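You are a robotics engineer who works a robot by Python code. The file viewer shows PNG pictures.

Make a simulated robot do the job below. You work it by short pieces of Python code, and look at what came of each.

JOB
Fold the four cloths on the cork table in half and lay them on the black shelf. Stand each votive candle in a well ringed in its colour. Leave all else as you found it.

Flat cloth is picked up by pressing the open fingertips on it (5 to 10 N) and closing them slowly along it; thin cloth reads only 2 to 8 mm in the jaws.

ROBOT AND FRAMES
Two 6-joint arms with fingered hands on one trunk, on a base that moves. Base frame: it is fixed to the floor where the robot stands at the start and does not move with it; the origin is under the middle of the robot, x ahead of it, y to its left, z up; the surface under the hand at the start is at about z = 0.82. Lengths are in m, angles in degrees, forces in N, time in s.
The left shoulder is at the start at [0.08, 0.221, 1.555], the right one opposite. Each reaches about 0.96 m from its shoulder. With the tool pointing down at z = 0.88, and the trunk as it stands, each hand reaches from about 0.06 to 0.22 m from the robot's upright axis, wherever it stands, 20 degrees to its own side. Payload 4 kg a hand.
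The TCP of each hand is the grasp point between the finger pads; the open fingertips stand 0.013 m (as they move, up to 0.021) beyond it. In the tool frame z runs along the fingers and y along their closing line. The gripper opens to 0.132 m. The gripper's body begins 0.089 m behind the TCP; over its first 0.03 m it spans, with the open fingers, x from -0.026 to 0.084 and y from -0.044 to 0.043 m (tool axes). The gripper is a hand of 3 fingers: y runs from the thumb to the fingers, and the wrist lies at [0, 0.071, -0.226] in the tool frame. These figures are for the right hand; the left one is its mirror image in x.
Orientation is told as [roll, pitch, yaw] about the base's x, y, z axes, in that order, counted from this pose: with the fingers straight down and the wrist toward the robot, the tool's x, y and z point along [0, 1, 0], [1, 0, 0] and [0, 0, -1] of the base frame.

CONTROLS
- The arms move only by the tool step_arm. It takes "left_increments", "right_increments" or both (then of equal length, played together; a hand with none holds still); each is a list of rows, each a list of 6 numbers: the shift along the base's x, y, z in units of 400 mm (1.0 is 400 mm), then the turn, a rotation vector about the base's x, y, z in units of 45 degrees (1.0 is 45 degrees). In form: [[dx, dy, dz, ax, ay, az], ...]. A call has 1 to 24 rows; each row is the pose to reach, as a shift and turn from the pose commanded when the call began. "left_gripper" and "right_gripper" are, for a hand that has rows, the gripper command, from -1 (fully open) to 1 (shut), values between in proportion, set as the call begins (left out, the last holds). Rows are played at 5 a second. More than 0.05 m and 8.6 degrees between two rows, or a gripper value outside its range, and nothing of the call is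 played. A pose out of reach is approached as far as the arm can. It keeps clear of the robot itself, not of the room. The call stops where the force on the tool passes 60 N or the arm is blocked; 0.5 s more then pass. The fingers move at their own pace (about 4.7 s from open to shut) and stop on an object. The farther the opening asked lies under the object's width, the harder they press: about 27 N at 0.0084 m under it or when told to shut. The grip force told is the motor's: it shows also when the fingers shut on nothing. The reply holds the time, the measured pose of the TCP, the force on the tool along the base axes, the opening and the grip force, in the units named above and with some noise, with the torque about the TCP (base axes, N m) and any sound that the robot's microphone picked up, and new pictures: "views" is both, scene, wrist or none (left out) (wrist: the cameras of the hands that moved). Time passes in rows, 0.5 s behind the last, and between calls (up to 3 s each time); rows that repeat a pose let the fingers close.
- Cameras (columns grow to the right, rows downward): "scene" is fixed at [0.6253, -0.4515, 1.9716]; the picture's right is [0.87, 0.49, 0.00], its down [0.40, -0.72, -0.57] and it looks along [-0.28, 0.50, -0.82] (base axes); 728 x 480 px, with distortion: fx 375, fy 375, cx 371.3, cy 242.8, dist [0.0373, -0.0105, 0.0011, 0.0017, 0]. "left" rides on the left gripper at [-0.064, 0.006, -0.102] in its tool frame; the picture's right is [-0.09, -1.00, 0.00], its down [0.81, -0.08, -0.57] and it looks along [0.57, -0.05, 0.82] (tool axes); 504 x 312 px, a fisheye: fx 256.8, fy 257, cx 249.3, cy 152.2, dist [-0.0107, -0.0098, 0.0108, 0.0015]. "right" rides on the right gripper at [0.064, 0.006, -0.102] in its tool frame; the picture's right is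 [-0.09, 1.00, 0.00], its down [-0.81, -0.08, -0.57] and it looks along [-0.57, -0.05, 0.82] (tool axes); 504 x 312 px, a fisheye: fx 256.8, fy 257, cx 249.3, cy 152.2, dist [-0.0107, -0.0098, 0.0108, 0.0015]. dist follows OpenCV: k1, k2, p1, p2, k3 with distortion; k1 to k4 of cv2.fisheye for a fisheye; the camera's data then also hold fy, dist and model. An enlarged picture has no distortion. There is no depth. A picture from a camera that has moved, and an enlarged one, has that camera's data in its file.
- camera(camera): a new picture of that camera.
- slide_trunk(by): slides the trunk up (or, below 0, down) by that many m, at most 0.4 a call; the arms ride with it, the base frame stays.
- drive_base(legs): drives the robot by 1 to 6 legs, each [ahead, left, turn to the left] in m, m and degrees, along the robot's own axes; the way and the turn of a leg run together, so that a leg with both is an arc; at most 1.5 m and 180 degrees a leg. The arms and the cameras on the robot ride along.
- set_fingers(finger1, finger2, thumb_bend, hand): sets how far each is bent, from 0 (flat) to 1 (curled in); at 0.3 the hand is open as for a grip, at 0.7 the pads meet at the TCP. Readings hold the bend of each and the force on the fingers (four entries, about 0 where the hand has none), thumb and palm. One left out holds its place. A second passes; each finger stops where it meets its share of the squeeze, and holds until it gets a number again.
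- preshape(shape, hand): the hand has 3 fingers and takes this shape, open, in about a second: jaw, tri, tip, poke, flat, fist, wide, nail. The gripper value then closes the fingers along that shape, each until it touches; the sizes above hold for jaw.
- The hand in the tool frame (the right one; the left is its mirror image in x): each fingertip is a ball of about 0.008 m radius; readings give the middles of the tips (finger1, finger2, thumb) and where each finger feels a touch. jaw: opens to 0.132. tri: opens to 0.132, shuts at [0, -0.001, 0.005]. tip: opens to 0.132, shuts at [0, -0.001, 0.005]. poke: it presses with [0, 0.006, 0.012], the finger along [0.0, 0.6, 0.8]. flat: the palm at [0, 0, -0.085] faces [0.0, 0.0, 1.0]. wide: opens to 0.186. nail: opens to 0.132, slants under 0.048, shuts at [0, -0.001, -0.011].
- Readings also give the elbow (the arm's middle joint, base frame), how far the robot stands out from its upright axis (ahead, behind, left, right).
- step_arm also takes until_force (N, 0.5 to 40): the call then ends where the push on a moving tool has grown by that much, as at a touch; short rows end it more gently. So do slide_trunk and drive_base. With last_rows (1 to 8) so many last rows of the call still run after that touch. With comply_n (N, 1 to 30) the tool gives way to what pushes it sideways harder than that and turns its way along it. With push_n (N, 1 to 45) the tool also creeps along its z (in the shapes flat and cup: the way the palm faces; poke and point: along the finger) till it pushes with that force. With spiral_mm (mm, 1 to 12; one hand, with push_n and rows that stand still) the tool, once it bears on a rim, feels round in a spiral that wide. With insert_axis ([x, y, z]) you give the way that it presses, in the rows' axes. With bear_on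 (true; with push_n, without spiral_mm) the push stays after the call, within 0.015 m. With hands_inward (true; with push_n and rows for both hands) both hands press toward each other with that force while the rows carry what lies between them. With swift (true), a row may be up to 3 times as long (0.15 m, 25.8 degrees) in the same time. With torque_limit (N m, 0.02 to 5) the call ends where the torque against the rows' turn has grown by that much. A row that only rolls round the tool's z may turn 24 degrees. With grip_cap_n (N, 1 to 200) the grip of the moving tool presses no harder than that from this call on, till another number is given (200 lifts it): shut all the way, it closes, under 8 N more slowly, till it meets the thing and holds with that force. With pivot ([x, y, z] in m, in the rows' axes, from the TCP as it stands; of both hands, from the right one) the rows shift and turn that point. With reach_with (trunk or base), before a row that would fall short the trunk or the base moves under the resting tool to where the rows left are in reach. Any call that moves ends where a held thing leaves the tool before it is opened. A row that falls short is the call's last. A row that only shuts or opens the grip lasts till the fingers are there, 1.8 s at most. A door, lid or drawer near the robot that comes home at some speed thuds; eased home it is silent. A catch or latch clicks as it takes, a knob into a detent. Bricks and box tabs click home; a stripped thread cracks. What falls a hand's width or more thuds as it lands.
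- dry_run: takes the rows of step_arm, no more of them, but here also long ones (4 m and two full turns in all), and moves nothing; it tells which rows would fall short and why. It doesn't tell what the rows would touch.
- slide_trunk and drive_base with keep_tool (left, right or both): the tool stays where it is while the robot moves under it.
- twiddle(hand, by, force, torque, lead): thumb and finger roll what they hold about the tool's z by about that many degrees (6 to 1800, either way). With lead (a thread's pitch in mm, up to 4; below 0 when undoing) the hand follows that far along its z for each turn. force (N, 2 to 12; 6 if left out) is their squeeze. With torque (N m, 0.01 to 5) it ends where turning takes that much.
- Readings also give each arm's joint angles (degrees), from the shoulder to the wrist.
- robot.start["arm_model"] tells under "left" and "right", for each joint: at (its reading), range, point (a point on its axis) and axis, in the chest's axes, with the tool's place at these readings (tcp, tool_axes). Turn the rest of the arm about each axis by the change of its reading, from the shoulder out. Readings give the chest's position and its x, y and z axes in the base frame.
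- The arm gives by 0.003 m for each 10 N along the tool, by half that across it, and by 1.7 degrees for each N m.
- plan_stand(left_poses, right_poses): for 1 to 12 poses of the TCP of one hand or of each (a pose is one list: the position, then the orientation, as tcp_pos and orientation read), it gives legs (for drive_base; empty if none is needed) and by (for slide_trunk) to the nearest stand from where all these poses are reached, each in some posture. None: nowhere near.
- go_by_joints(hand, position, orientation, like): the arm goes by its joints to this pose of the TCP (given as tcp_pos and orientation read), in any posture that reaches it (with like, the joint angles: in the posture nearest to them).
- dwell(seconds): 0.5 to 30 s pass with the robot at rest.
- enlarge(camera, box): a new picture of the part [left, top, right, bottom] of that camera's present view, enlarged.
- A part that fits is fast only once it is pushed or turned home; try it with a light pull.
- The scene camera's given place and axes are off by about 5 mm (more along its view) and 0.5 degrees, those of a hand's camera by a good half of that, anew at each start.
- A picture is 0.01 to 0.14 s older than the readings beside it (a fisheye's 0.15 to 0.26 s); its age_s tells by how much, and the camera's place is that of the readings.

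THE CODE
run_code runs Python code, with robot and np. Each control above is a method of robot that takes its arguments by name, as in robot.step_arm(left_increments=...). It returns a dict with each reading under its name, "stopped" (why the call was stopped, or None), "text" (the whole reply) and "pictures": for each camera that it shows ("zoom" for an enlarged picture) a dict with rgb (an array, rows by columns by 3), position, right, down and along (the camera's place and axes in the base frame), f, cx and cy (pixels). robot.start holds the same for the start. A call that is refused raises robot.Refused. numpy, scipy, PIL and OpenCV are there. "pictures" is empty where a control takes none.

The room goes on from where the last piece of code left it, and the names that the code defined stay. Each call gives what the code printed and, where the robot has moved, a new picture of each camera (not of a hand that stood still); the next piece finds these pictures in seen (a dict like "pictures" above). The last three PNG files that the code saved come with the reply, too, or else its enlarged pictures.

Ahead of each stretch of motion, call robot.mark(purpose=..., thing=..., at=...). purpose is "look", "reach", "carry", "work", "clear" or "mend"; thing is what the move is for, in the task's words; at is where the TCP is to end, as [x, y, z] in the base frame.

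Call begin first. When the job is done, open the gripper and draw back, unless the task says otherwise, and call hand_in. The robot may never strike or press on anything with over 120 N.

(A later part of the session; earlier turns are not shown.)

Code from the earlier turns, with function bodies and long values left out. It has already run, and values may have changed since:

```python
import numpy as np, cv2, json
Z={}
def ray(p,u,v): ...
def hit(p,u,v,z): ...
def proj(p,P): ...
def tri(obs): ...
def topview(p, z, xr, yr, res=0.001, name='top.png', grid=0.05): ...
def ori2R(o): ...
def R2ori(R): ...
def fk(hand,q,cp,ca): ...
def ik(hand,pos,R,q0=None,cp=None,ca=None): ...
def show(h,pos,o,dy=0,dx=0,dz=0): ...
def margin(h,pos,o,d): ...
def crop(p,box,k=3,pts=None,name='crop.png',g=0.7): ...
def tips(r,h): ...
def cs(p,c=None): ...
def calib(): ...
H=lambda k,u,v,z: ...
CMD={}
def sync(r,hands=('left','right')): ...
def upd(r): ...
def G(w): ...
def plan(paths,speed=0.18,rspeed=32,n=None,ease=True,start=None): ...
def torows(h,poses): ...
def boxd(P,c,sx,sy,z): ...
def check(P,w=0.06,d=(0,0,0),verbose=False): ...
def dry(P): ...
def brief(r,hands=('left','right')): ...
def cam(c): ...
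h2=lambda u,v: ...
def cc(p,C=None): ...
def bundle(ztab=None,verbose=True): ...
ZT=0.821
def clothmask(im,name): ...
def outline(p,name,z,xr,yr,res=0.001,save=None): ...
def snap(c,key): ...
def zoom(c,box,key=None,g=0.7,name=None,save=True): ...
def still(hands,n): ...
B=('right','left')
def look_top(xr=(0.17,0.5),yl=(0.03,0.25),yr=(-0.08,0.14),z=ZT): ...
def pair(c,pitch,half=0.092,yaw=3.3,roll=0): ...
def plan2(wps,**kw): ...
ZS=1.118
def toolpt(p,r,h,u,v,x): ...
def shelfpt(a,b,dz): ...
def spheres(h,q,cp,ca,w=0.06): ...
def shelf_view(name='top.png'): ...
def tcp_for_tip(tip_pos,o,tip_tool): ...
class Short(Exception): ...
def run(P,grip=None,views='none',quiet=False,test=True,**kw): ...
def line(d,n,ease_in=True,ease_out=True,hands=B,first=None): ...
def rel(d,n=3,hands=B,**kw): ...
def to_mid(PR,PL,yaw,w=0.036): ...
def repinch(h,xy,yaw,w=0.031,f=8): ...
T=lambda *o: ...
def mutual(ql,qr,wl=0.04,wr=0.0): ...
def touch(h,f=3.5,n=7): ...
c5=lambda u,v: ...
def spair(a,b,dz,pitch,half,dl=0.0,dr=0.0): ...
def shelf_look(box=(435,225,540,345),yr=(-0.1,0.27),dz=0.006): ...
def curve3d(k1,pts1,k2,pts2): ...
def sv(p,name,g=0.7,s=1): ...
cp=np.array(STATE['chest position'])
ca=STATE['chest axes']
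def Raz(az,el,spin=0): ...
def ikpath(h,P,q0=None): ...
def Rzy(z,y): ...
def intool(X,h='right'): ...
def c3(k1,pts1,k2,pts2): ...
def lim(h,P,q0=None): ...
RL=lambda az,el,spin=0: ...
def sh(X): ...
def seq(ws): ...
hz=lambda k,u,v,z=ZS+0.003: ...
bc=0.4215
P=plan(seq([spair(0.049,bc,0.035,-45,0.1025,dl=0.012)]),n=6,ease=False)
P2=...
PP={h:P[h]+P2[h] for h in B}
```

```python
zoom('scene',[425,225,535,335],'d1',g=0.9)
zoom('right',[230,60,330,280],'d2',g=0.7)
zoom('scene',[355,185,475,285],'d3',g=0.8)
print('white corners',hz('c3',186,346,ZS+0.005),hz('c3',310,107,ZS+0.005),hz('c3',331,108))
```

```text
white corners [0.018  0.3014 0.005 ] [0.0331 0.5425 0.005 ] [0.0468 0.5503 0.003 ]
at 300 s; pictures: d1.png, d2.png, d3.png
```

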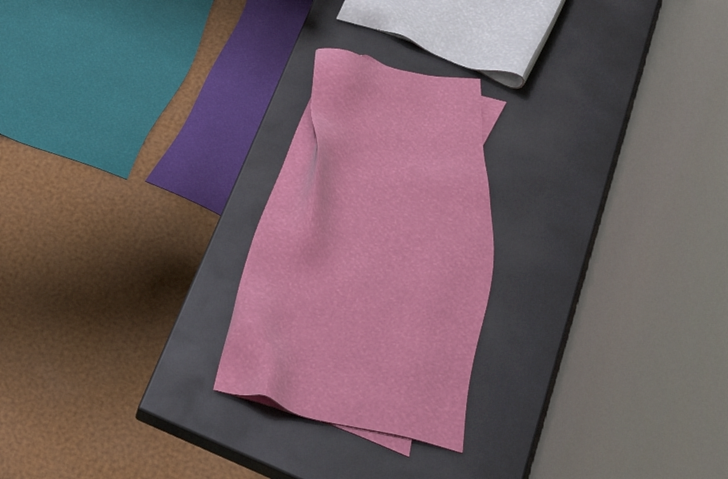

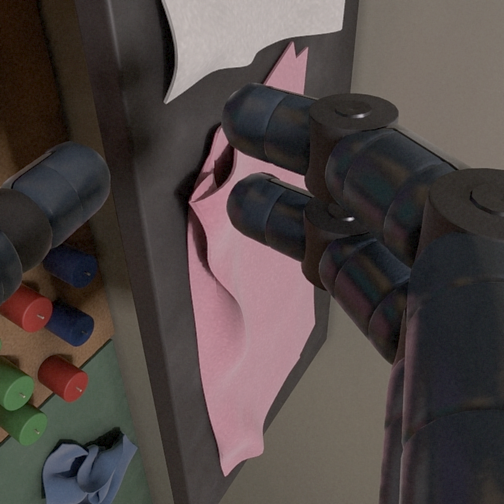

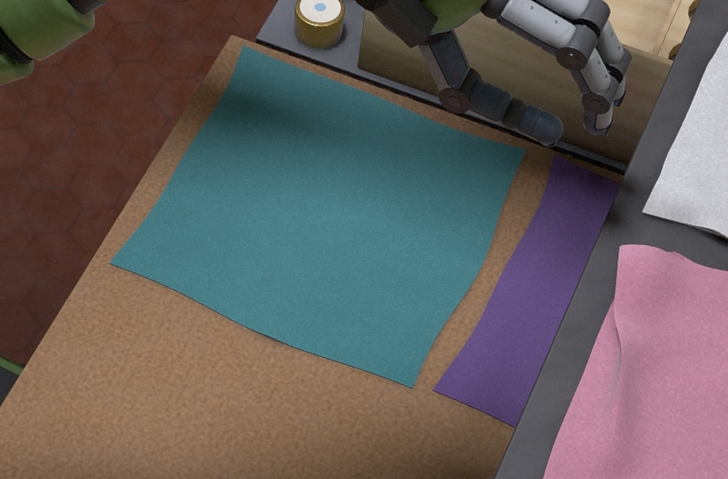

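```python
for a,b in [((316,49),(190,203)),((352,55),(226,150)),((480,78),(307,48)),((506,101),(293,41))]:
    X=T(('d1',*a),('d2',*b)); print(sh(X[0]),np.round(X[1],4))
print([hz('d1',*p) for p in [(480,78),(506,101),(463,452),(410,456),(214,390)]])
ht=lambda k,u,v: hit(cc(Z[k]),u,v,ZT+0.002).round(4)
TC=np.array([ht('d3',*p) for p in [(244,46),(525,151),(413,387),(111,264)]]); print(TC)
print([ht('d3',*p) for p in [(190,297),(275,338),(345,365)]],[ht('d3',*p) for p in [(330,78),(400,106),(470,137)]])
print('purple',ht('d3',434,391),ht('d3',555,156),ht('d3',515,426))
```

```text
[0.0129 0.264  0.0166] [0.0009 0.0009]
[0.0364 0.2726 0.0156] [0.0019 0.0019]
[0.1112 0.2903 0.0141] [0.0004 0.0004]
[0.1296 0.2884 0.0001] [0.0026 0.0026]
[array([0.1119, 0.2988, 0.003 ]), array([0.1308, 0.2889, 0.003 ]), array([0.1671, 0.0539, 0.003 ]), array([0.1421, 0.0391, 0.003 ]), array([0.0342, 0.0288, 0.003 ])]
[[0.1876 0.4663 0.823 ]
 [0.4382 0.4778 0.823 ]
 [0.4526 0.232  0.823 ]
 [0.2024 0.2182 0.823 ]]
[array([0.2705, 0.2213, 0.823 ]), array([0.3441, 0.2201, 0.823 ]), array([0.4005, 0.2245, 0.823 ])] [array([0.2665, 0.4701, 0.823 ]), array([0.3301, 0.4712, 0.823 ]), array([0.3936, 0.4694, 0.823 ])]
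purple [0.4676 0.2365 0.823 ] [0.4612 0.4849 0.823 ] [0.5313 0.2384 0.823 ]
at 300 s; pictures: none, as the robot has not moved
```

```python
xyR=np.array([0.3374,0.2475])
P=plan({'right':[([0.42,0.24,1.06],[0,-38,3.3]),([0.352,0.246,0.93],[0,-17,3.3]),([xyR[0],xyR[1],0.865],[0,-3,3.3]),([xyR[0],xyR[1],0.8362],[0,0,3.3])],
        'left':[([0.42,0.445,1.08],[0,-42,3.3]),([0.36,0.44,0.98],[0,-27,3.3]),([0.335,0.44,0.94],[0,-20,3.3]),([0.33,0.44,0.93],[0,-18,3.3])]},speed=0.16,rspeed=30)
Ql=lim('left',P); Qr=lim('right',P); check(P,0.045); print(len(Ql),min(mutual(a,b,0.045,0.045) for a,b in zip(Ql,Qr)))
print(robot.dry_run(**{h+'_increments':torows(h,p[:24]) for h,p in P.items()})['text'])
```

```text
left err 0.0 elbow 100.0 123.0 q5 -109.0 -106.0 q4 -5.0 3.0 maxstep 3.0 end [  17.  -13.    0.  100.   -5. -109.  -14.]
right err 0.0 elbow 25.0 103.0 q5 -108.0 -90.0 q4 -9.0 24.0 maxstep 13.0 end [-43.  32.   0.  25.  24. -90.  33.]
right 15 rows; err 0.0000 0.0 wristmargin 7.2 {'shelf': (0.052, 1.0, 'fing'), 'box': (0.159, 13.0, 'cam'), 'wall': (0.22, 0.0, 'fing')} q end [-43.  31.   0.  26.  24. -90.  33.]
left 15 rows; err 0.0000 0.0 wristmargin 6.4 {'shelf': (0.05, 0.0, 'thumb'), 'box': (0.034, 13.0, 'fing'), 'wall': (0.214, 0.0, 'fing')} q end [  17.  -13.    0.  100.   -5. -109.  -14.]
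15 (0.027, 'cam', 'cam')
every row is in reach
left fingertips at the last pose, as now bent (base frame): [[0.353, 0.43, 0.932], [0.352, 0.454, 0.932], [0.312, 0.439, 0.92]]
right fingertips at the last pose, as now bent (base frame): [[0.357, 0.261, 0.83], [0.359, 0.237, 0.83], [0.315, 0.246, 0.831]]
at 300 s; pictures: scene
```

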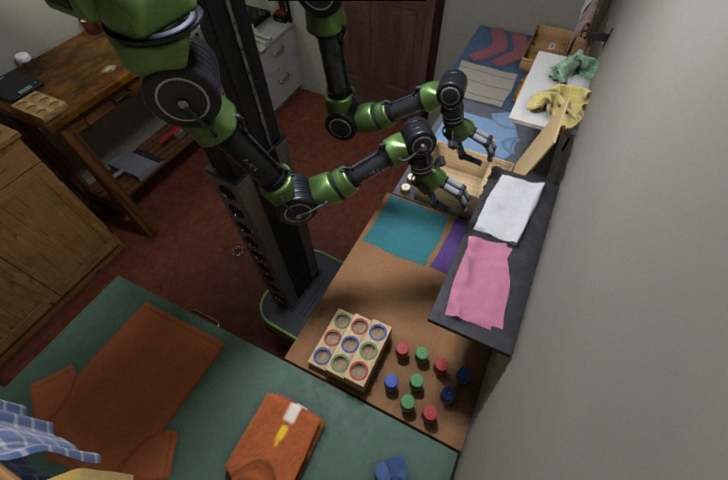

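```python
P=plan({'right':[([0.42,0.24,1.06],[0,-38,3.3]),([0.352,0.246,0.93],[0,-17,3.3]),([xyR[0],xyR[1],0.865],[0,-3,3.3]),([xyR[0],xyR[1],0.8372],[0,0,3.3])],
        'left':[([0.42,0.445,1.08],[0,-42,3.3]),([0.36,0.44,0.98],[0,-27,3.3]),([0.335,0.44,0.94],[0,-20,3.3]),([0.33,0.44,0.93],[0,-18,3.3])]},speed=0.14,rspeed=28)
robot.mark(purpose='reach',thing='teal cloth',at=[xyR[0],xyR[1],0.836])
r=run(P,grip=G(0.046)); print(tips(r,'right'))
r=run(still(['right'],5),push_n=7.5); print(tips(r,'right'))
```

```text
t 305.2 stopped None
  right [0.3373, 0.2472, 0.8361] [0.1, -0.1, 3.4] F [0.2, 0.0, 0.9] w 0.0461 gf 0.0 ff [0.1, 0.0, 0.0, 0.0, 0.1, 0.0] | cmd [0.3374 0.2475 0.8372]
  left [0.331, 0.4406, 0.9306] [-0.2, -18.2, 3.6] F [-0.2, -0.2, -0.2] w 0.0473 gf 0.1 ff [0.0, 0.0, 0.0, 0.0, 0.0, 0.0] | cmd [0.33 0.44 0.93]
[[0.3672 0.2609 0.831 ]
 [0.3695 0.2369 0.8304]
 [0.3058 0.2451 0.8316]]
t 306.4 stopped None
  right [0.3374, 0.2473, 0.8354] [0.3, -0.2, 3.5] F [-1.3, -2.7, 7.4] w 0.0467 gf 0.0 ff [0.1, 0.0, 0.0, 0.1, 0.0, 0.0] | cmd [0.3374 0.2475 0.8372]
[[0.3673 0.2611 0.8304]
 [0.3696 0.2371 0.8297]
 [0.3059 0.2452 0.8309]]
at 306 s; pictures: scene, right, left
```

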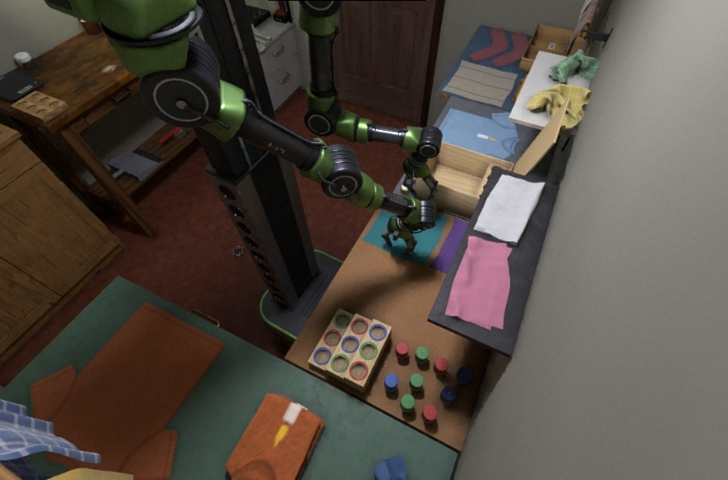

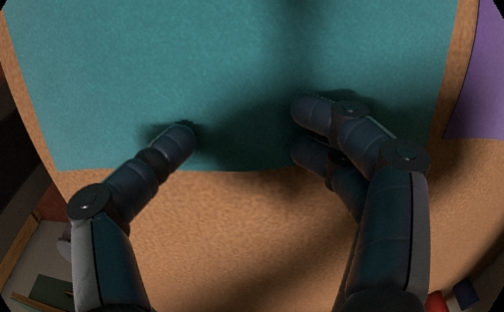

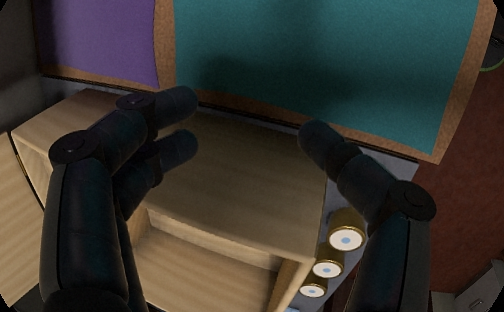

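```python
print(r['text'])
```

```text
time: 306.4
left_tcp_pos: [0.3307, 0.4402, 0.9308]
left_orientation: [-0.2, -18.3, 3.5]
left_force: [-0.3, -0.4, -0.2]
left_mean force: [-0.16, -0.08, -0.27]
left_wrist_torque: [0.07, -0.01, 0.0]
left_opening: 0.0473
left_gripper_force: 0.2
left_shape: jaw
left_bend: [0.56, 0.56, 0.55]
left_finger forces: [0.0, 0.1, 0.0, 0.0, 0.1, 0.1]
left_fingertips: [[-0.0117, 0.0308, 0.0047], [0.0122, 0.0317, 0.0047], [-0.0006, -0.0314, 0.0038]]
left_joint angles: [16.9, -12.9, 0.0, 101.2, -4.3, -109.3, -14.2]
left_elbow: [-0.005, 0.356, 1.211]
right_tcp_pos: [0.3374, 0.2473, 0.8354]
right_orientation: [0.3, -0.2, 3.5]
right_force: [-1.3, -2.7, 7.4]
right_mean force: [-0.63, -2.18, 6.6]
right_wrist_torque: [-0.08, 0.02, 0.01]
right_opening: 0.0467
right_gripper_force: 0.0
right_shape: jaw
right_bend: [0.56, 0.56, 0.56]
right_finger forces: [0.1, 0.0, 0.0, 0.1, 0.0, 0.0]
right_fingertips: [[0.0119, 0.0307, 0.0052], [-0.0122, 0.0315, 0.0057], [-0.0002, -0.0316, 0.0044]]
right_joint angles: [-42.8, 36.0, 0.0, 15.1, 23.6, -84.4, 30.1]
right_elbow: [0.224, 0.099, 1.304]
right joints allow a turn about the tool's z of: [130.0, 0.0]
trunk travel left (down, up): [-0.837, 0.003]
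robot x, y, heading: [-0.0379, 0.1489, -0.1]
stands out: [0.51, 0.29, 0.34, 0.34]
chest position: [-0.0319, 0.1292, 1.5875]
chest axes: [[1.0, 0.0002, -0.0054], [-0.0001, 0.9999, 0.0125], [0.0054, -0.0125, 0.9999]]
at 306 s; pictures: none, as the robot has not moved
```

```python
robot.mark(purpose='work',thing='teal cloth: pinch its midline',at=[xyR[0],xyR[1],0.836])
r=run(still(['right'],2),grip=1,push_n=7.5); print(r['right_fingertips'],r['right_wrist_torque']); sync(r,['right'])
zoom('right',[130,0,380,200],'e1',g=0.55)
zoom('left',[100,0,504,60],'e2',g=0.6)
zoom('scene',[355,185,475,285],'e3',g=0.7)
```

```text
t 311.8 stopped None
  right [0.337, 0.2476, 0.833] [0.4, -0.5, 3.4] F [-0.9, 0.9, 3.3] w 0.0095 gf 27.1 ff [0.0, 0.0, 0.0, 0.0, 0.0, 0.0] | cmd [0.3374 0.2475 0.8372]
[[0.0121, -0.0082, 0.0009], [-0.0116, 0.0025, -0.0012], [-0.0003, -0.0094, -0.0009]] [0.0, 0.0, 0.0]
at 312 s; pictures: scene, right, e1.png, e2.png, e3.png
```

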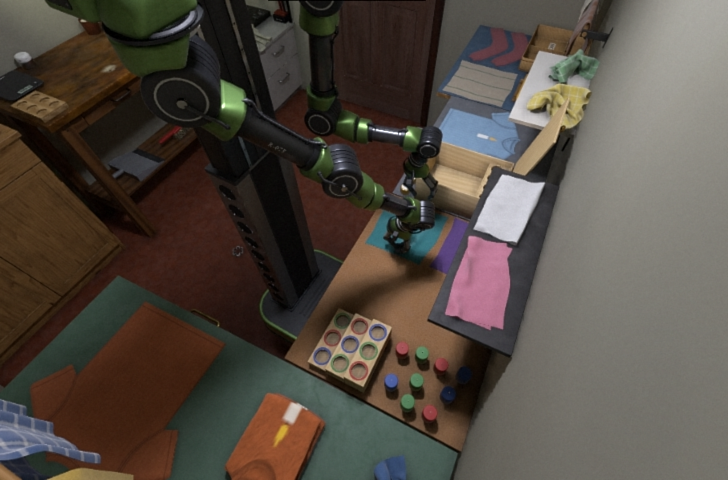

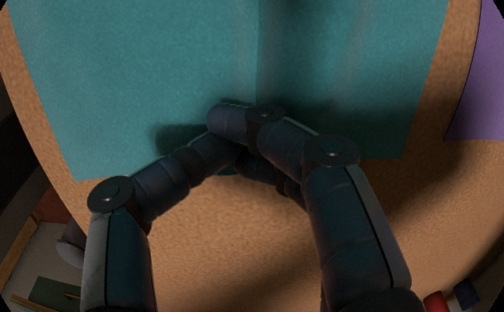

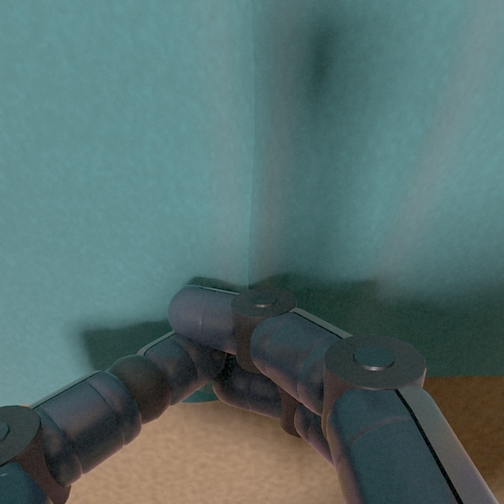

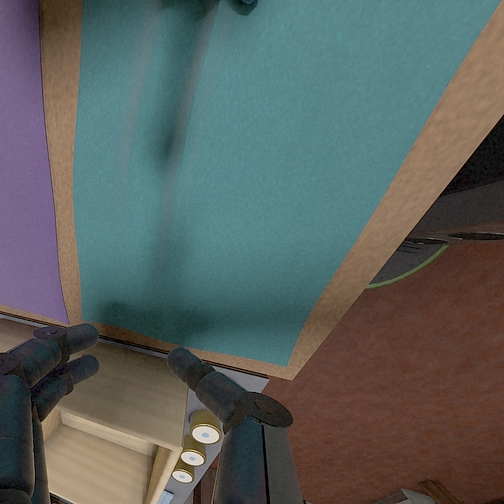

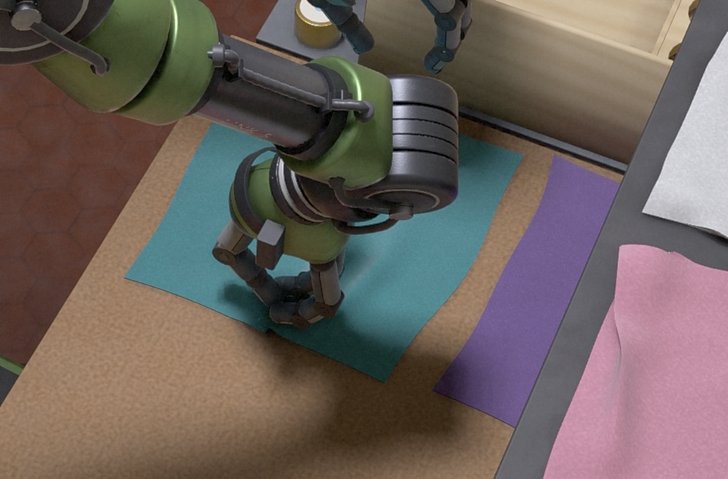

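```python
zoom('scene',[388,235,418,265],'e4',g=0.55)
zoom('left',[170,0,330,4],'e5',g=0.55)
zoom('right',[190,90,300,200],'e6',g=0.45)
print(tips(r,'right'))
print([ht('e3',*p) for p in [(125,277),(384,381),(523,156)]],ht('e2',289,366),ht('e2',80,325))
```

```text
[[0.3281 0.2592 0.8321]
 [0.3402 0.2362 0.8341]
 [0.3276 0.2467 0.8338]]
[array([0.2179, 0.2129, 0.823 ]), array([0.4318, 0.2262, 0.823 ]), array([0.4388, 0.4723, 0.823 ])] [0.184  0.4583 0.823 ] [0.4391 0.4827 0.823 ]
at 312 s; pictures: e4.png, e5.png, e6.png
```

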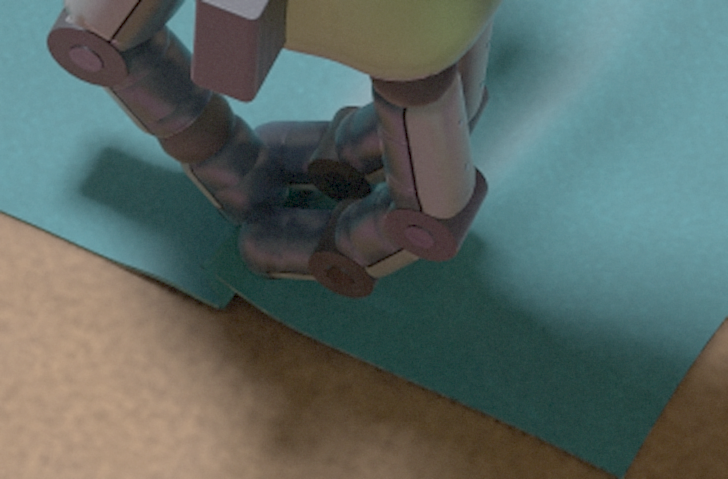

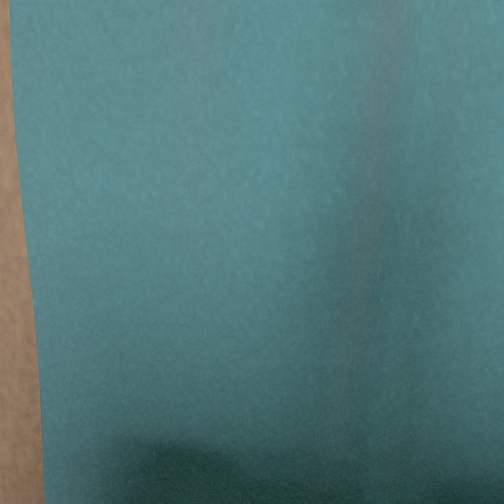

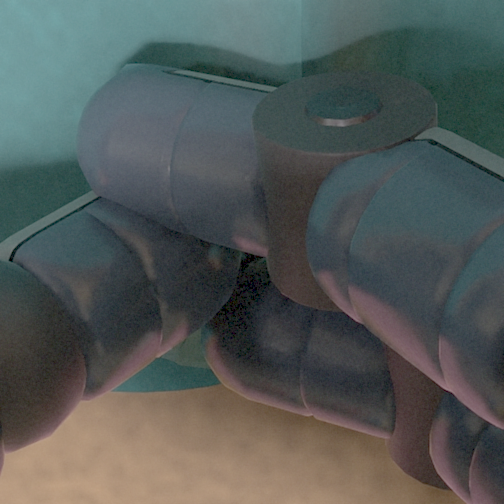

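```python
robot.mark(purpose='mend',thing='teal cloth: pinch again',at=[0.335,0.245,0.858])
r=rel([0,-0.002,0.026],n=4,hands=('right',)); print(r['right_fingertips'])
zoom('scene',[380,225,425,270],'e4',g=0.55)
zoom('right',[100,0,400,200],'e1',g=0.55)
```

```text
t 313.2 stopped None
  right [0.3369, 0.2452, 0.8571] [0.2, 0.0, 3.4] F [-0.1, 0.2, -0.2] w 0.0094 gf 26.7 ff [0.1, 0.1, 0.0, 0.1, 0.0, 0.0] | cmd [0.3369 0.2452 0.8571]
[[0.0121, -0.0082, 0.0009], [-0.0116, 0.0025, -0.0012], [-0.0003, -0.0094, -0.0009]]
at 313 s; pictures: scene, right, e4.png, e1.png
```

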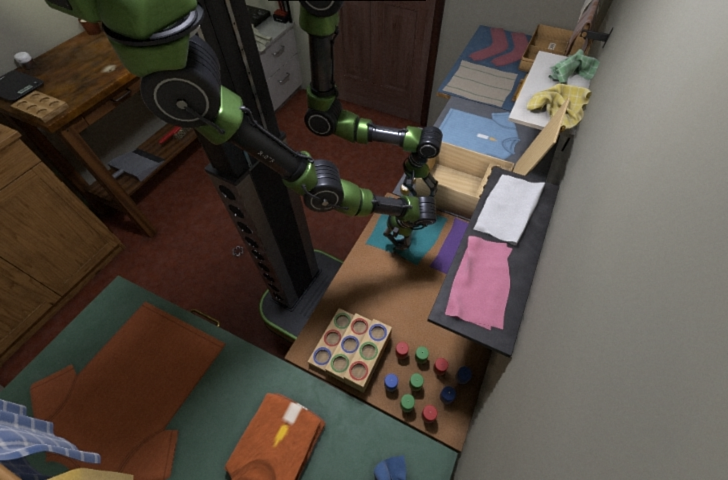

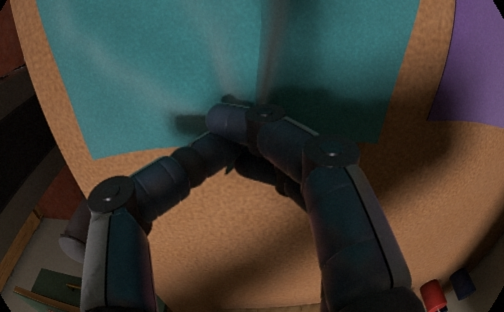

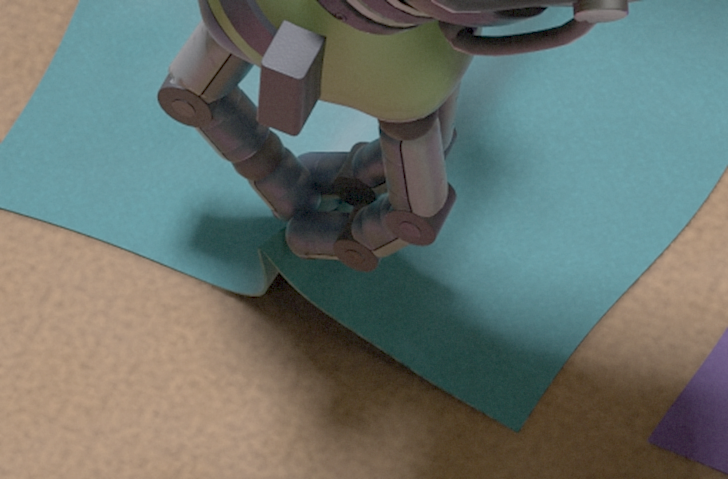

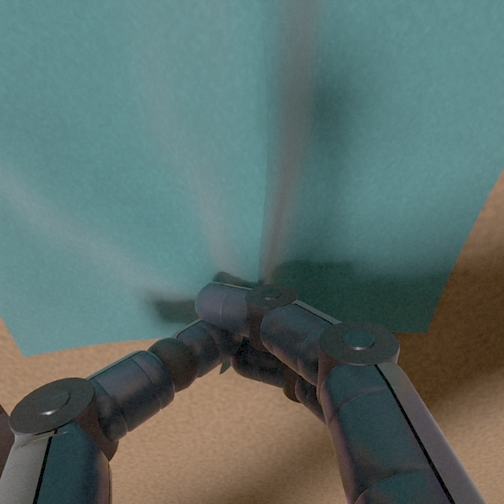

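```python
P=plan({'right':[([0.339,0.21,0.856],[0,0,3.3]),([0.341,0.18,0.854],[0,0,3.3])],
        'left':[([0.33,0.405,0.90],[0,-11,3.3]),([0.329,0.381,0.868],[0,-4,3.3])]},speed=0.07,rspeed=20)
Ql=lim('left',P); Qr=lim('right',P); check(P,0.052); print(len(Ql),min(mutual(a,b,0.05,0.0) for a,b in zip(Ql,Qr)))
robot.mark(purpose='reach',thing='teal cloth: other end of the midline',at=[0.329,0.381,0.836])
r=run(P,grip={'left':G(0.052)}); print(r['right_fingertips'])
zoom('left',[0,0,504,150],'e2',g=0.5)
zoom('scene',[360,195,470,290],'e3',g=0.6)
zoom('right',[0,0,504,150],'e1',g=0.55)
```

```text
left err 0.0 elbow 80.0 99.0 q5 -112.0 -109.0 q4 -4.0 -0.0 maxstep 3.0 end [   5.   -4.    0.   80.   -0. -112.   -2.]
right err 0.0 elbow 41.0 53.0 q5 -104.0 -98.0 q4 21.0 24.0 maxstep 2.0 end [ -37.   17.    0.   53.   21. -104.   32.]
right 9 rows; err 0.0000 0.0 wristmargin 10.8 {'shelf': (0.084, 0.0, 'wrist'), 'box': (0.166, 0.0, 'cam'), 'wall': (0.286, 0.0, 'wrist')} q end [ -36.   17.    0.   53.   21. -104.   32.]
left 9 rows; err 0.0000 0.0 wristmargin 2.7 {'shelf': (0.111, 8.0, 'wrist'), 'box': (0.037, 0.0, 'fing'), 'wall': (0.315, 8.0, 'wrist')} q end [   5.   -4.    0.   80.   -0. -112.   -2.]
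9 (0.027, 'cam', 'cam')
t 316.6 stopped None
  right [0.341, 0.18, 0.8543] [-0.1, -0.1, 3.4] F [-0.2, 0.2, 0.1] w 0.0094 gf 27.0 ff [0.1, 0.0, 0.1, 0.0, 0.0, 0.0] | cmd [0.341 0.18  0.854]
  left [0.3296, 0.3816, 0.8687] [0.0, -4.0, 3.6] F [-0.2, -0.3, 0.4] w 0.0524 gf 0.1 ff [0.0, 0.1, 0.0, 0.0, 0.0, 0.0] | cmd [0.329 0.381 0.868]
[[0.0121, -0.0082, 0.0009], [-0.0116, 0.0025, -0.0012], [-0.0003, -0.0094, -0.0009]]
at 317 s; pictures: scene, right, left, e2.png, e3.png, e1.png
```

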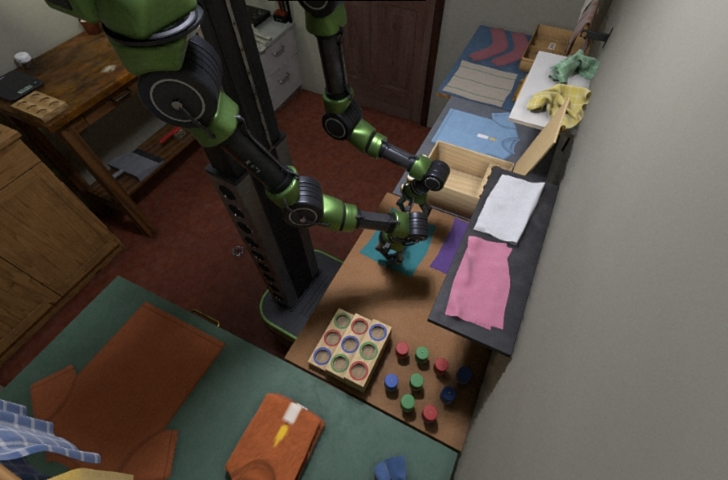

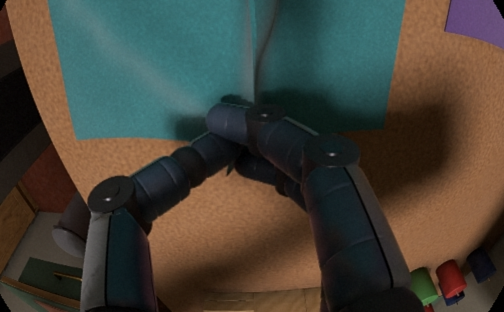

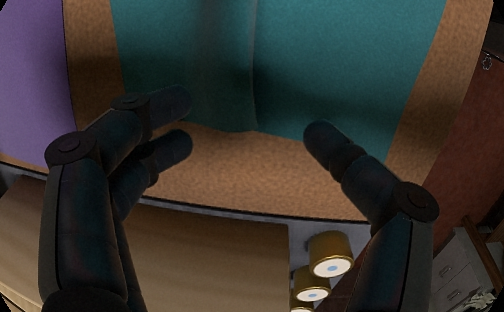

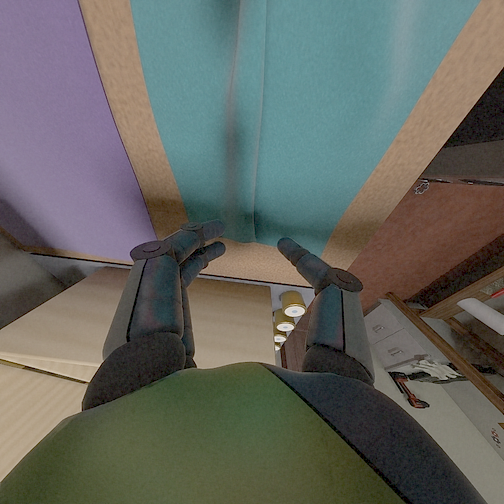

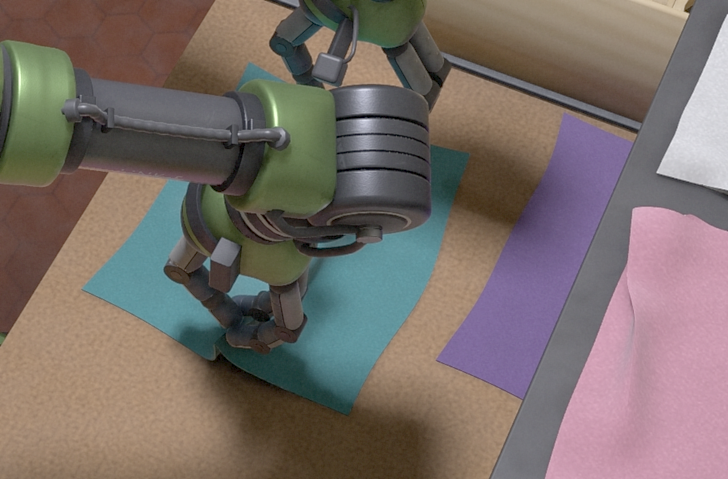

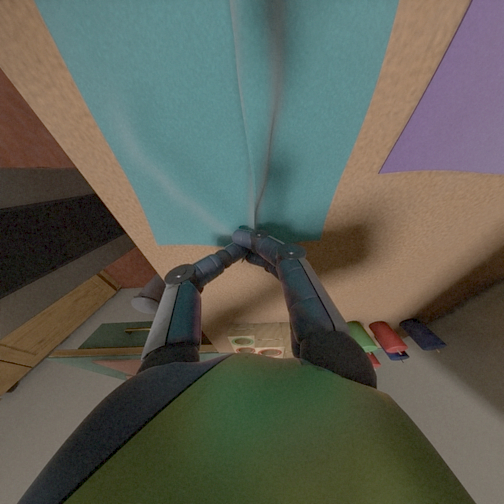

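```python
zoom('left',[160,10,330,160],'e5',g=0.45)
zoom('right',[200,0,320,3],'e6',g=0.5)
print('left corners',ht('e3',249,63),ht('e3',469,155),ht('e2',324,256))
print('right corners',ht('e3',83,290),ht('e3',349,414),ht('e1',157,244),ht('e1',321,240))
```

```text
left corners [0.2269 0.4111 0.823 ] [0.4134 0.4128 0.823 ] [0.2207 0.4077 0.823 ]
right corners [0.2208 0.1658 0.823 ] [0.4321 0.168  0.823 ] [0.2187 0.1679 0.823 ] [0.4329 0.1663 0.823 ]
at 317 s; pictures: e5.png, e6.png
```

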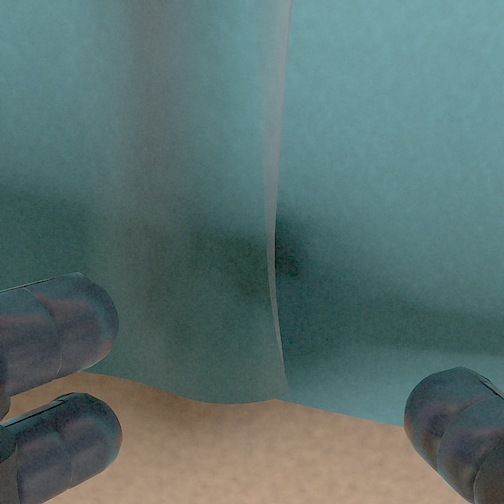

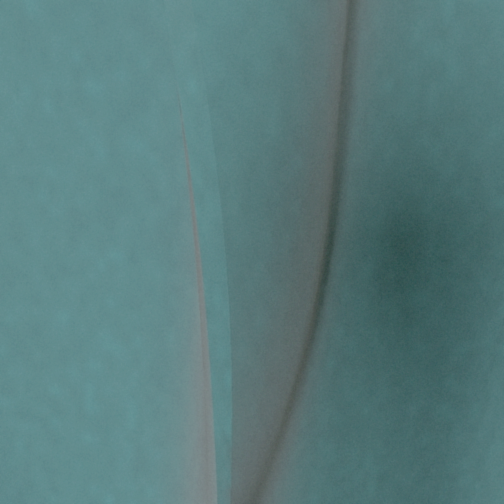

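```python
def hity(k,u,v,y):
    o,d=ray(cc(Z[k]),u,v); return (o+d*(y-o[1])/d[1]).round(4)
for p in [(95,373),(125,380),(150,388),(175,396),(200,401),(240,403),(275,398),(288,398),(345,414),(400,425)]: print(p,ht('e5',*p),hity('e5',*p,0.409))
zoom('right',[130,0,380,2],'e7',g=0.5)
zoom('left',[130,0,380,2],'e8',g=0.45)
zoom('left',[215,90,285,150],'e9',g=0.4)
```

```text
(95, 373) [0.3714 0.4071 0.823 ] [0.3724 0.409  0.8197]
(125, 380) [0.3637 0.4076 0.823 ] [0.3643 0.409  0.8206]
(150, 388) [0.3572 0.4086 0.823 ] [0.3573 0.409  0.8223]
(175, 396) [0.3506 0.4096 0.823 ] [0.3505 0.409  0.8241]
(200, 401) [0.3441 0.4098 0.823 ] [0.3439 0.409  0.8243]
(240, 403) [0.3338 0.4083 0.823 ] [0.3338 0.409  0.8218]
(275, 398) [0.3252 0.405  0.823 ] [0.3249 0.409  0.8161]
(288, 398) [0.3219 0.4044 0.823 ] [0.3214 0.409  0.8149]
(345, 414) [0.3067 0.406  0.823 ] [0.3059 0.409  0.8179]
(400, 425) [0.2921 0.4064 0.823 ] [0.2909 0.409  0.8186]
at 317 s; pictures: e7.png, e8.png, e9.png
```

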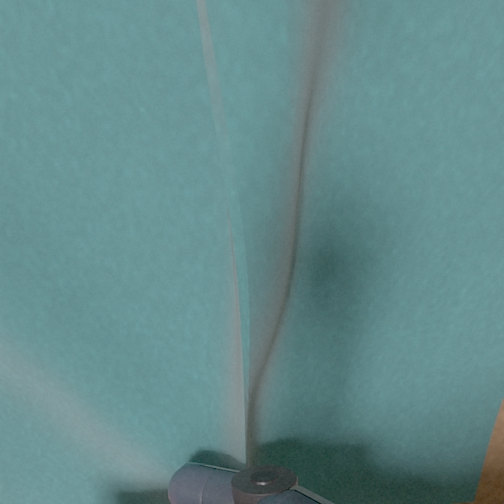

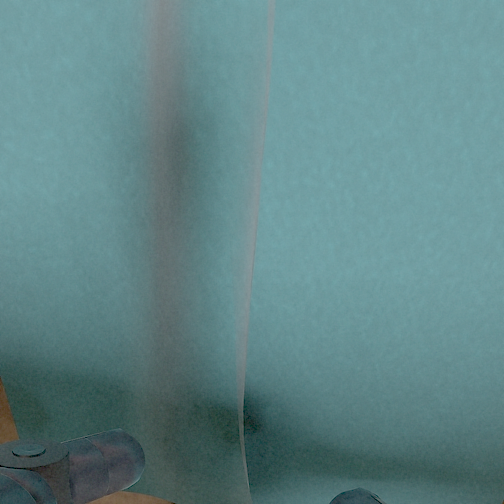

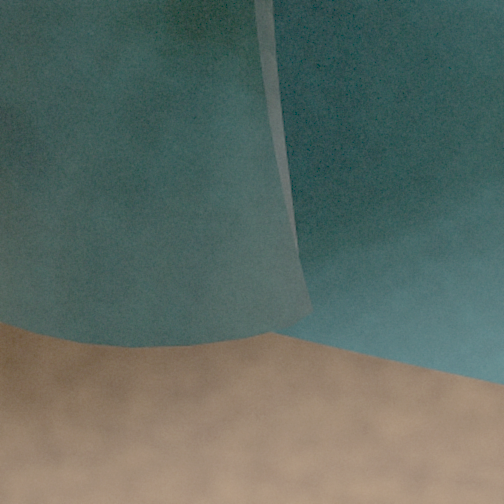

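```python
hT=lambda k,u,v: hit(cc(Z[k]),u,v,ZT).round(4)
print('table front',[hT('d3',*p) for p in [(232,37),(120,215),(0,405)]],[hT('e3',*p) for p in [(214,0),(100,175),(0,350)]], hT('e2',345,268),hT('e2',504,68))
for xb,yb in ((-0.038,0.149),(-0.12,0.2),(-0.16,0.2)):
  for dz in (0,-0.1):
    d=np.array([xb+0.038,yb-0.149,dz]); out=[]
    for h,y in (('right',0.185),('left',0.395)):
        for x,z,pt in ((0.11,0.81,-90),(0.16,0.815,-90),(0.16,0.82,-75)):
            q,e,ea=ik(h,np.array([x,y,z]),ori2R([0,pt,3.3]),[-40 if h=='right' else 0,-20,0,50,0,20,0],cp+d,ca); out.append((h[0],q.round(0).tolist(),round(e,3)))
    print(xb,yb,dz); [print('  ',o) for o in out]
```

```text
table front [array([0.1732, 0.4719, 0.821 ]), array([0.1841, 0.2635, 0.821 ]), array([0.194 , 0.0704, 0.821 ])] [array([0.1713, 0.4568, 0.821 ]), array([0.1791, 0.2616, 0.821 ]), array([0.1946, 0.0948, 0.821 ])] [0.1775 0.4236 0.821 ] [0.1837 0.2414 0.821 ]
-0.038 0.149 0
   ('r', [-107.0, 19.0, 0.0, 12.0, 135.0, 55.0, -38.0], np.float64(0.056))
   ('r', [-107.0, 16.0, 0.0, 12.0, 127.0, 55.0, -34.0], np.float64(0.026))
   ('r', [-107.0, 5.0, 0.0, 38.0, 141.0, 60.0, -50.0], np.float64(0.005))
   ('l', [-10.0, -18.0, 0.0, 12.0, 12.0, 54.0, 2.0], np.float64(0.006))
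   ('l', [-15.0, -14.0, 0.0, 12.0, 17.0, 52.0, 1.0], np.float64(0.001))
   ('l', [-20.0, -36.0, 0.0, 60.0, 55.0, 15.0, -35.0], np.float64(0.0))
-0.038 0.149 -0.1
   ('r', [-107.0, 3.0, 0.0, 54.0, 140.0, 81.0, -54.0], np.float64(0.057))
   ('r', [-107.0, -1.0, 0.0, 55.0, 133.0, 78.0, -54.0], np.float64(0.023))
   ('r', [-107.0, -9.0, 0.0, 76.0, -34.0, -79.0, 115.0], np.float64(0.004))
   ('l', [-10.0, -46.0, 0.0, 68.0, 20.0, 29.0, -9.0], np.float64(0.0))
   ('l', [-15.0, -44.0, 0.0, 72.0, 34.0, 24.0, -20.0], np.float64(0.0))
   ('l', [-20.0, -51.0, 0.0, 90.0, 115.0, 14.0, -96.0], np.float64(0.0))
-0.12 0.2 0
   ('r', [-107.0, 11.0, 0.0, 12.0, 122.0, 55.0, -28.0], np.float64(0.015))
   ('r', [-97.0, 10.0, 0.0, 12.0, 112.0, 52.0, -29.0], np.float64(0.01))
   ('r', [-91.0, -6.0, 0.0, 50.0, 134.0, 53.0, -60.0], np.float64(0.0))
   ('l', [20.0, -12.0, 0.0, 12.0, -18.0, 49.0, 1.0], np.float64(0.001))
   ('l', [53.0, -15.0, 0.0, 25.0, -59.0, 44.0, 12.0], np.float64(0.0))
   ('l', [-79.0, -27.0, 0.0, 62.0, 124.0, 44.0, -53.0], np.float64(0.0))
-0.12 0.2 -0.1
   ('r', [-107.0, -9.0, 0.0, 62.0, 131.0, 76.0, -52.0], np.float64(0.011))
   ('r', [-97.0, -12.0, 0.0, 64.0, 125.0, 70.0, -57.0], np.float64(0.0))
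   ('r', [-91.0, -19.0, 0.0, 83.0, -38.0, -69.0, 104.0], np.float64(0.0))
   ('l', [20.0, -41.0, 0.0, 72.0, -37.0, 22.0, 25.0], np.float64(0.0))
   ('l', [54.0, -38.0, 0.0, 75.0, -89.0, 37.0, 51.0], np.float64(0.0))
   ('l', [-77.0, -41.0, 0.0, 92.0, -45.0, -53.0, 109.0], np.float64(0.0))
-0.16 0.2 0
   ('r', [-99.0, 10.0, 0.0, 12.0, 114.0, 52.0, -29.0], np.float64(0.012))
   ('r', [-85.0, 10.0, 0.0, 12.0, 102.0, 48.0, -31.0], np.float64(0.01))
   ('r', [-80.0, -5.0, 0.0, 49.0, 130.0, 48.0, -67.0], np.float64(0.0))
   ('l', [41.0, -9.0, 0.0, 12.0, -41.0, 48.0, 3.0], np.float64(0.0))
   ('l', [-49.0, -9.0, 0.0, 25.0, 64.0, 42.0, -18.0], np.float64(0.0))
   ('l', [-27.0, -25.0, 0.0, 61.0, 106.0, 17.0, -81.0], np.float64(0.0))
-0.16 0.2 -0.1
   ('r', [-100.0, -11.0, 0.0, 62.0, 126.0, 71.0, -55.0], np.float64(0.0))
   ('r', [-86.0, -12.0, 0.0, 64.0, 121.0, 63.0, -62.0], np.float64(0.0))
   ('r', [-80.0, -18.0, 0.0, 82.0, -40.0, -62.0, 96.0], np.float64(0.0))
   ('l', [41.0, -38.0, 0.0, 73.0, -75.0, 30.0, 46.0], np.float64(0.0))
   ('l', [-47.0, -32.0, 0.0, 75.0, 96.0, 36.0, -60.0], np.float64(0.0))
   ('l', [-27.0, -38.0, 0.0, 91.0, -38.0, -27.0, 60.0], np.float64(0.0))
at 317 s; pictures: none, as the robot has not moved
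```

```python
def test_stand(xb,yb,dz,verbose=True):
    d=np.array([xb+0.038,yb-0.149,dz]); res=[]
    sets={'bite':pair([0.16,0.17,0.82],-58,0.107),'prebite':pair([0.125,0.17,0.835],-58,0.107),
          'pdrag0':pair([0.525,0.345,0.838],-33,0.092),'drag1':pair([0.215,0.17,0.838],-25,0.092),
          'lift':pair([0.30,0.17,1.12],-62,0.1),
          'R0':spair(0.0,0.152,0.265,-80,0.1),'R1':spair(0.135,0.152,0.115,-55,0.1),'R2':spair(0.052,0.152,0.04,-45,0.1),
          'L0':spair(0.0,0.42,0.265,-80,0.1),'L1':spair(0.135,0.42,0.115,-55,0.1),'L2':spair(0.052,0.42,0.04,-45,0.1)}
    for k,w in sets.items():
        s=k.ljust(8)
        for h in B:
            q,e,ea=ik(h,w[h][0],ori2R(w[h][1]),[-20 if h=='right' else -10,0,0,80,0,-70,0],cp+d,ca); s+=' %s %s %.3f'%(h[0],q[[0,1,3,4,5,6]].round(0).astype(int),e)
        print(s)
for st in ((-0.16,0.149,0),(-0.16,0.149,-0.08),(-0.14,0.17,-0.06)):
    print(st); test_stand(*st)
```

```text
(-0.16, 0.149, 0)
bite     r [-59 -20  75 -21 -47  69] 0.000 l [-47 -25  76 -21 -41  65] 0.000
prebite  r [-70 -24  80 -22 -52  80] 0.000 l [-62 -29  82 -23 -46  80] 0.000
pdrag0   r [-31  42  12   6 -51  21] 0.080 l [  8  38  12   0 -53  -4] 0.030
drag1    r [-32  -7  80   6 -86  28] 0.000 l [-21 -12  83   7 -84  22] 0.000
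lift     r [-35 -18 124 -12 -88  30] 0.000 l [-24 -23 127  -9 -84  26] 0.000
R0       r [ -7  22 116  -3 -97   2] 0.000 l [-24  26 108 -17 -97  19] 0.000
R1       r [ -6  45  62  -1 -92   2] 0.000 l [-16  49  54  -4 -88  19] 0.000
R2       r [  -6   34   73   -1 -102    3] 0.000 l [-18  38  66  -1 -98  20] 0.000
L0       r [-38  33  96 -22 -94  26] 0.000 l [ 11  20 118   5 -98  -5] 0.000
L1       r [-28  64  25  -7 -75  26] 0.000 l [  8  42  67   2 -93  -5] 0.000
L2       r [-30  48  47  -3 -91  27] 0.000 l [   9   31   77    1 -102   -5] 0.000
(-0.16, 0.149, -0.08)
bite     r [-59 -27  95 -18 -59  64] 0.000 l [-47 -33  97 -17 -53  59] 0.000
prebite  r [-70 -30 100 -19 -64  75] 0.000 l [-62 -37 101 -19 -58  74] 0.000
pdrag0   r [-31  48  12   4 -60  24] 0.037 l [  8  32  37   0 -76  -5] 0.000
drag1    r [ -32  -11   97    6 -100   29] 0.000 l [-20 -16 100   7 -98  24] 0.000
lift     r [ -35  -13  135  -12 -102   27] 0.000 l [-24 -19 138  -9 -99  24] 0.000
R0       r [  -7   31  118   -3 -109    2] 0.000 l [ -24   34  111  -17 -107   16] 0.000
R1       r [  -6   49   68   -1 -102    2] 0.000 l [-16  52  61  -4 -98  18] 0.000
R2       r [  -6   38   80   -1 -113    2] 0.000 l [ -18   41   74   -1 -109   20] 0.000
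L0       r [ -38   40   99  -22 -103   22] 0.000 l [  11   29  121    6 -110   -4] 0.000
L1       r [-28  64  39  -7 -89  25] 0.000 l [   8   46   73    2 -103   -5] 0.000
L2       r [ -30   50   57   -3 -103   26] 0.000 l [   9   35   84    1 -114   -5] 0.000
(-0.14, 0.17, -0.06)
bite     r [-61 -30  93 -19 -55  68] 0.000 l [-61 -30  92 -20 -54  74] 0.000
prebite  r [-76 -32  97 -20 -61  82] 0.000 l [-76 -33  96 -21 -60  89] 0.000
pdrag0   r [-31  45  12   4 -59  24] 0.030 l [  6  29  40   0 -75  -3] 0.000
drag1    r [-30 -14  97   6 -96  27] 0.000 l [-26 -16  97   8 -93  29] 0.000
lift     r [-33 -20 136 -12 -97  27] 0.000 l [-31 -22 137 -12 -96  31] 0.000
R0       r [  -4   26  122   -1 -108    0] 0.000 l [ -27   31  112  -19 -106   18] 0.000
R1       r [  -4   44   74   -1 -103    1] 0.000 l [-18  48  65  -5 -99  20] 0.000
R2       r [  -4   34   84   -1 -113    1] 0.000 l [ -20   38   76   -2 -108   23] 0.000
L0       r [ -37   35  105  -22 -104   22] 0.000 l [   8   24  125    4 -109   -3] 0.000
L1       r [-28  55  52  -7 -94  23] 0.000 l [   7   41   78    2 -104   -3] 0.000
L2       r [ -29   44   65   -3 -105   25] 0.000 l [   7   30   88    1 -113   -3] 0.000
at 317 s; pictures: none, as the robot has not moved
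```

```python
th=np.array([0,-0.015,0.004]); o=[0,-26,3.3]
pR=tcp_for_tip([0.291,0.197,0.8298],o,th); pL=tcp_for_tip([0.292,0.383,0.8298],o,th); print(pR,pL)
P0={h:[CMD[h]]*3 for h in B}
P=plan({'right':[(pR+[0.012,-0.004,0.022],[0,-18,3.3]),(pR+[0,0,0.006],o),(pR,o)],'left':[(pL+[0.012,0,0.024],[0,-18,3.3]),(pL+[0,0,0.006],o),(pL,o)]},speed=0.06,rspeed=22)
Ql=lim('left',P); Qr=lim('right',P); print(len(Ql),min(mutual(a,b,0.012,0.012) for a,b in zip(Ql,Qr)))
dR=np.array([-0.076,-0.099,0]); dL=np.array([-0.092,-0.100,0])
Pd=plan({'right':[(pR+dR,o)],'left':[(pL+dL,o)]},speed=0.08,start={h:P[h][-1] for h in B}); lim('left',Pd,Ql[-1]); lim('right',Pd,Qr[-1])
print(robot.dry_run(**{h+'_increments':torows(h,(P[h]+Pd[h])[:24]) for h in B})['text'])
```

```text
[0.3027 0.1977 0.84  ] [0.3037 0.3837 0.84  ]
left err 0.0 elbow 81.0 91.0 q5 -111.0 -83.0 q4 -0.0 -0.0 maxstep 8.0 end [  7. -19.   0.  88.  -0. -83.  -4.]
right err 0.0 elbow 56.0 75.0 q5 -104.0 -82.0 q4 10.0 20.0 maxstep 6.0 end [-52.   0.   0.  72.  10. -82.  47.]
9 (0.011, 'cam', 'cam')
left err 0.0 elbow 89.0 95.0 q5 -83.0 -77.0 q4 0.0 8.0 maxstep 5.0 end [-29. -29.   0.  95.   8. -77.  30.]
right err 0.0 elbow 73.0 90.0 q5 -83.0 -81.0 q4 10.0 10.0 maxstep 2.0 end [-52. -18.   0.  90.  10. -81.  47.]
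every row is in reach
left fingertips at the last pose, as now bent (base frame): [[0.246, 0.274, 0.851], [0.245, 0.298, 0.851], [0.183, 0.282, 0.821]]
right fingertips at the last pose, as now bent (base frame): [[0.219, 0.11, 0.836], [0.229, 0.087, 0.842], [0.218, 0.098, 0.837]]
at 317 s; pictures: scene
```

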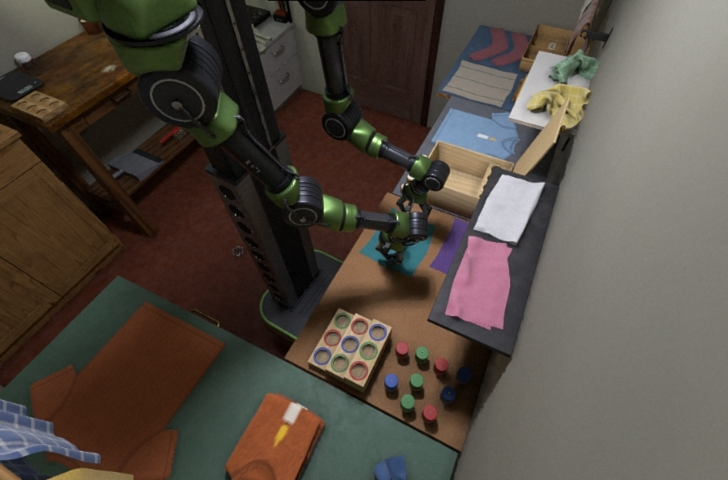

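```python
th=np.array([0,-0.024,0.004])
pR=tcp_for_tip([0.291,0.195,0.8302],o,th); pL=tcp_for_tip([0.292,0.385,0.8302],o,th); print(pR,pL)
up={'right':CMD['right'][0]+[0,0,0.004],'left':CMD['left'][0]}
P0={h:[(CMD[h][0]+(up[h]-CMD[h][0])*k/4,CMD[h][1]) for k in range(1,5)] for h in B}
P=plan({'right':[(pR+[0.010,-0.004,0.022],[0,-18,3.3]),(pR+[0,0,0.006],o),(pR,o)],'left':[(pL+[0.010,0,0.022],[0,-18,3.3]),(pL+[0,0,0.006],o),(pL,o)]},speed=0.06,rspeed=22,start={h:P0[h][-1] for h in B})
robot.mark(purpose='mend',thing='teal cloth: slide its near edge over the table edge',at=pR.tolist())
r=run({h:P0[h]+P[h] for h in B},grip=G(0.03))
for h in B: print(tips(r,h))
zoom('scene',[345,195,465,295],'e3',g=0.6)
```

```text
[0.3108 0.1961 0.8443] [0.3118 0.3861 0.8443]
t 319.5 stopped None
  right [0.3113, 0.1964, 0.8454] [-0.2, -25.8, 3.3] F [-1.4, -1.5, 2.0] w 0.0298 gf 0.0 ff [0.0, 0.0, 0.1, 0.0, 0.0, 0.0] | cmd [0.3108 0.1961 0.8443]
  left [0.3128, 0.3864, 0.8451] [0.1, -25.9, 3.5] F [-0.1, -0.1, -0.1] w 0.0301 gf 0.0 ff [0.0, 0.0, 0.1, 0.0, 0.0, 0.0] | cmd [0.3118 0.3861 0.8443]
[[0.3332 0.2089 0.85  ]
 [0.3355 0.1867 0.8511]
 [0.292  0.1954 0.8315]]
[[0.3361 0.3759 0.8509]
 [0.3346 0.4008 0.8504]
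 [0.2926 0.3852 0.8305]]
at 320 s; pictures: scene, right, left, e3.png
```

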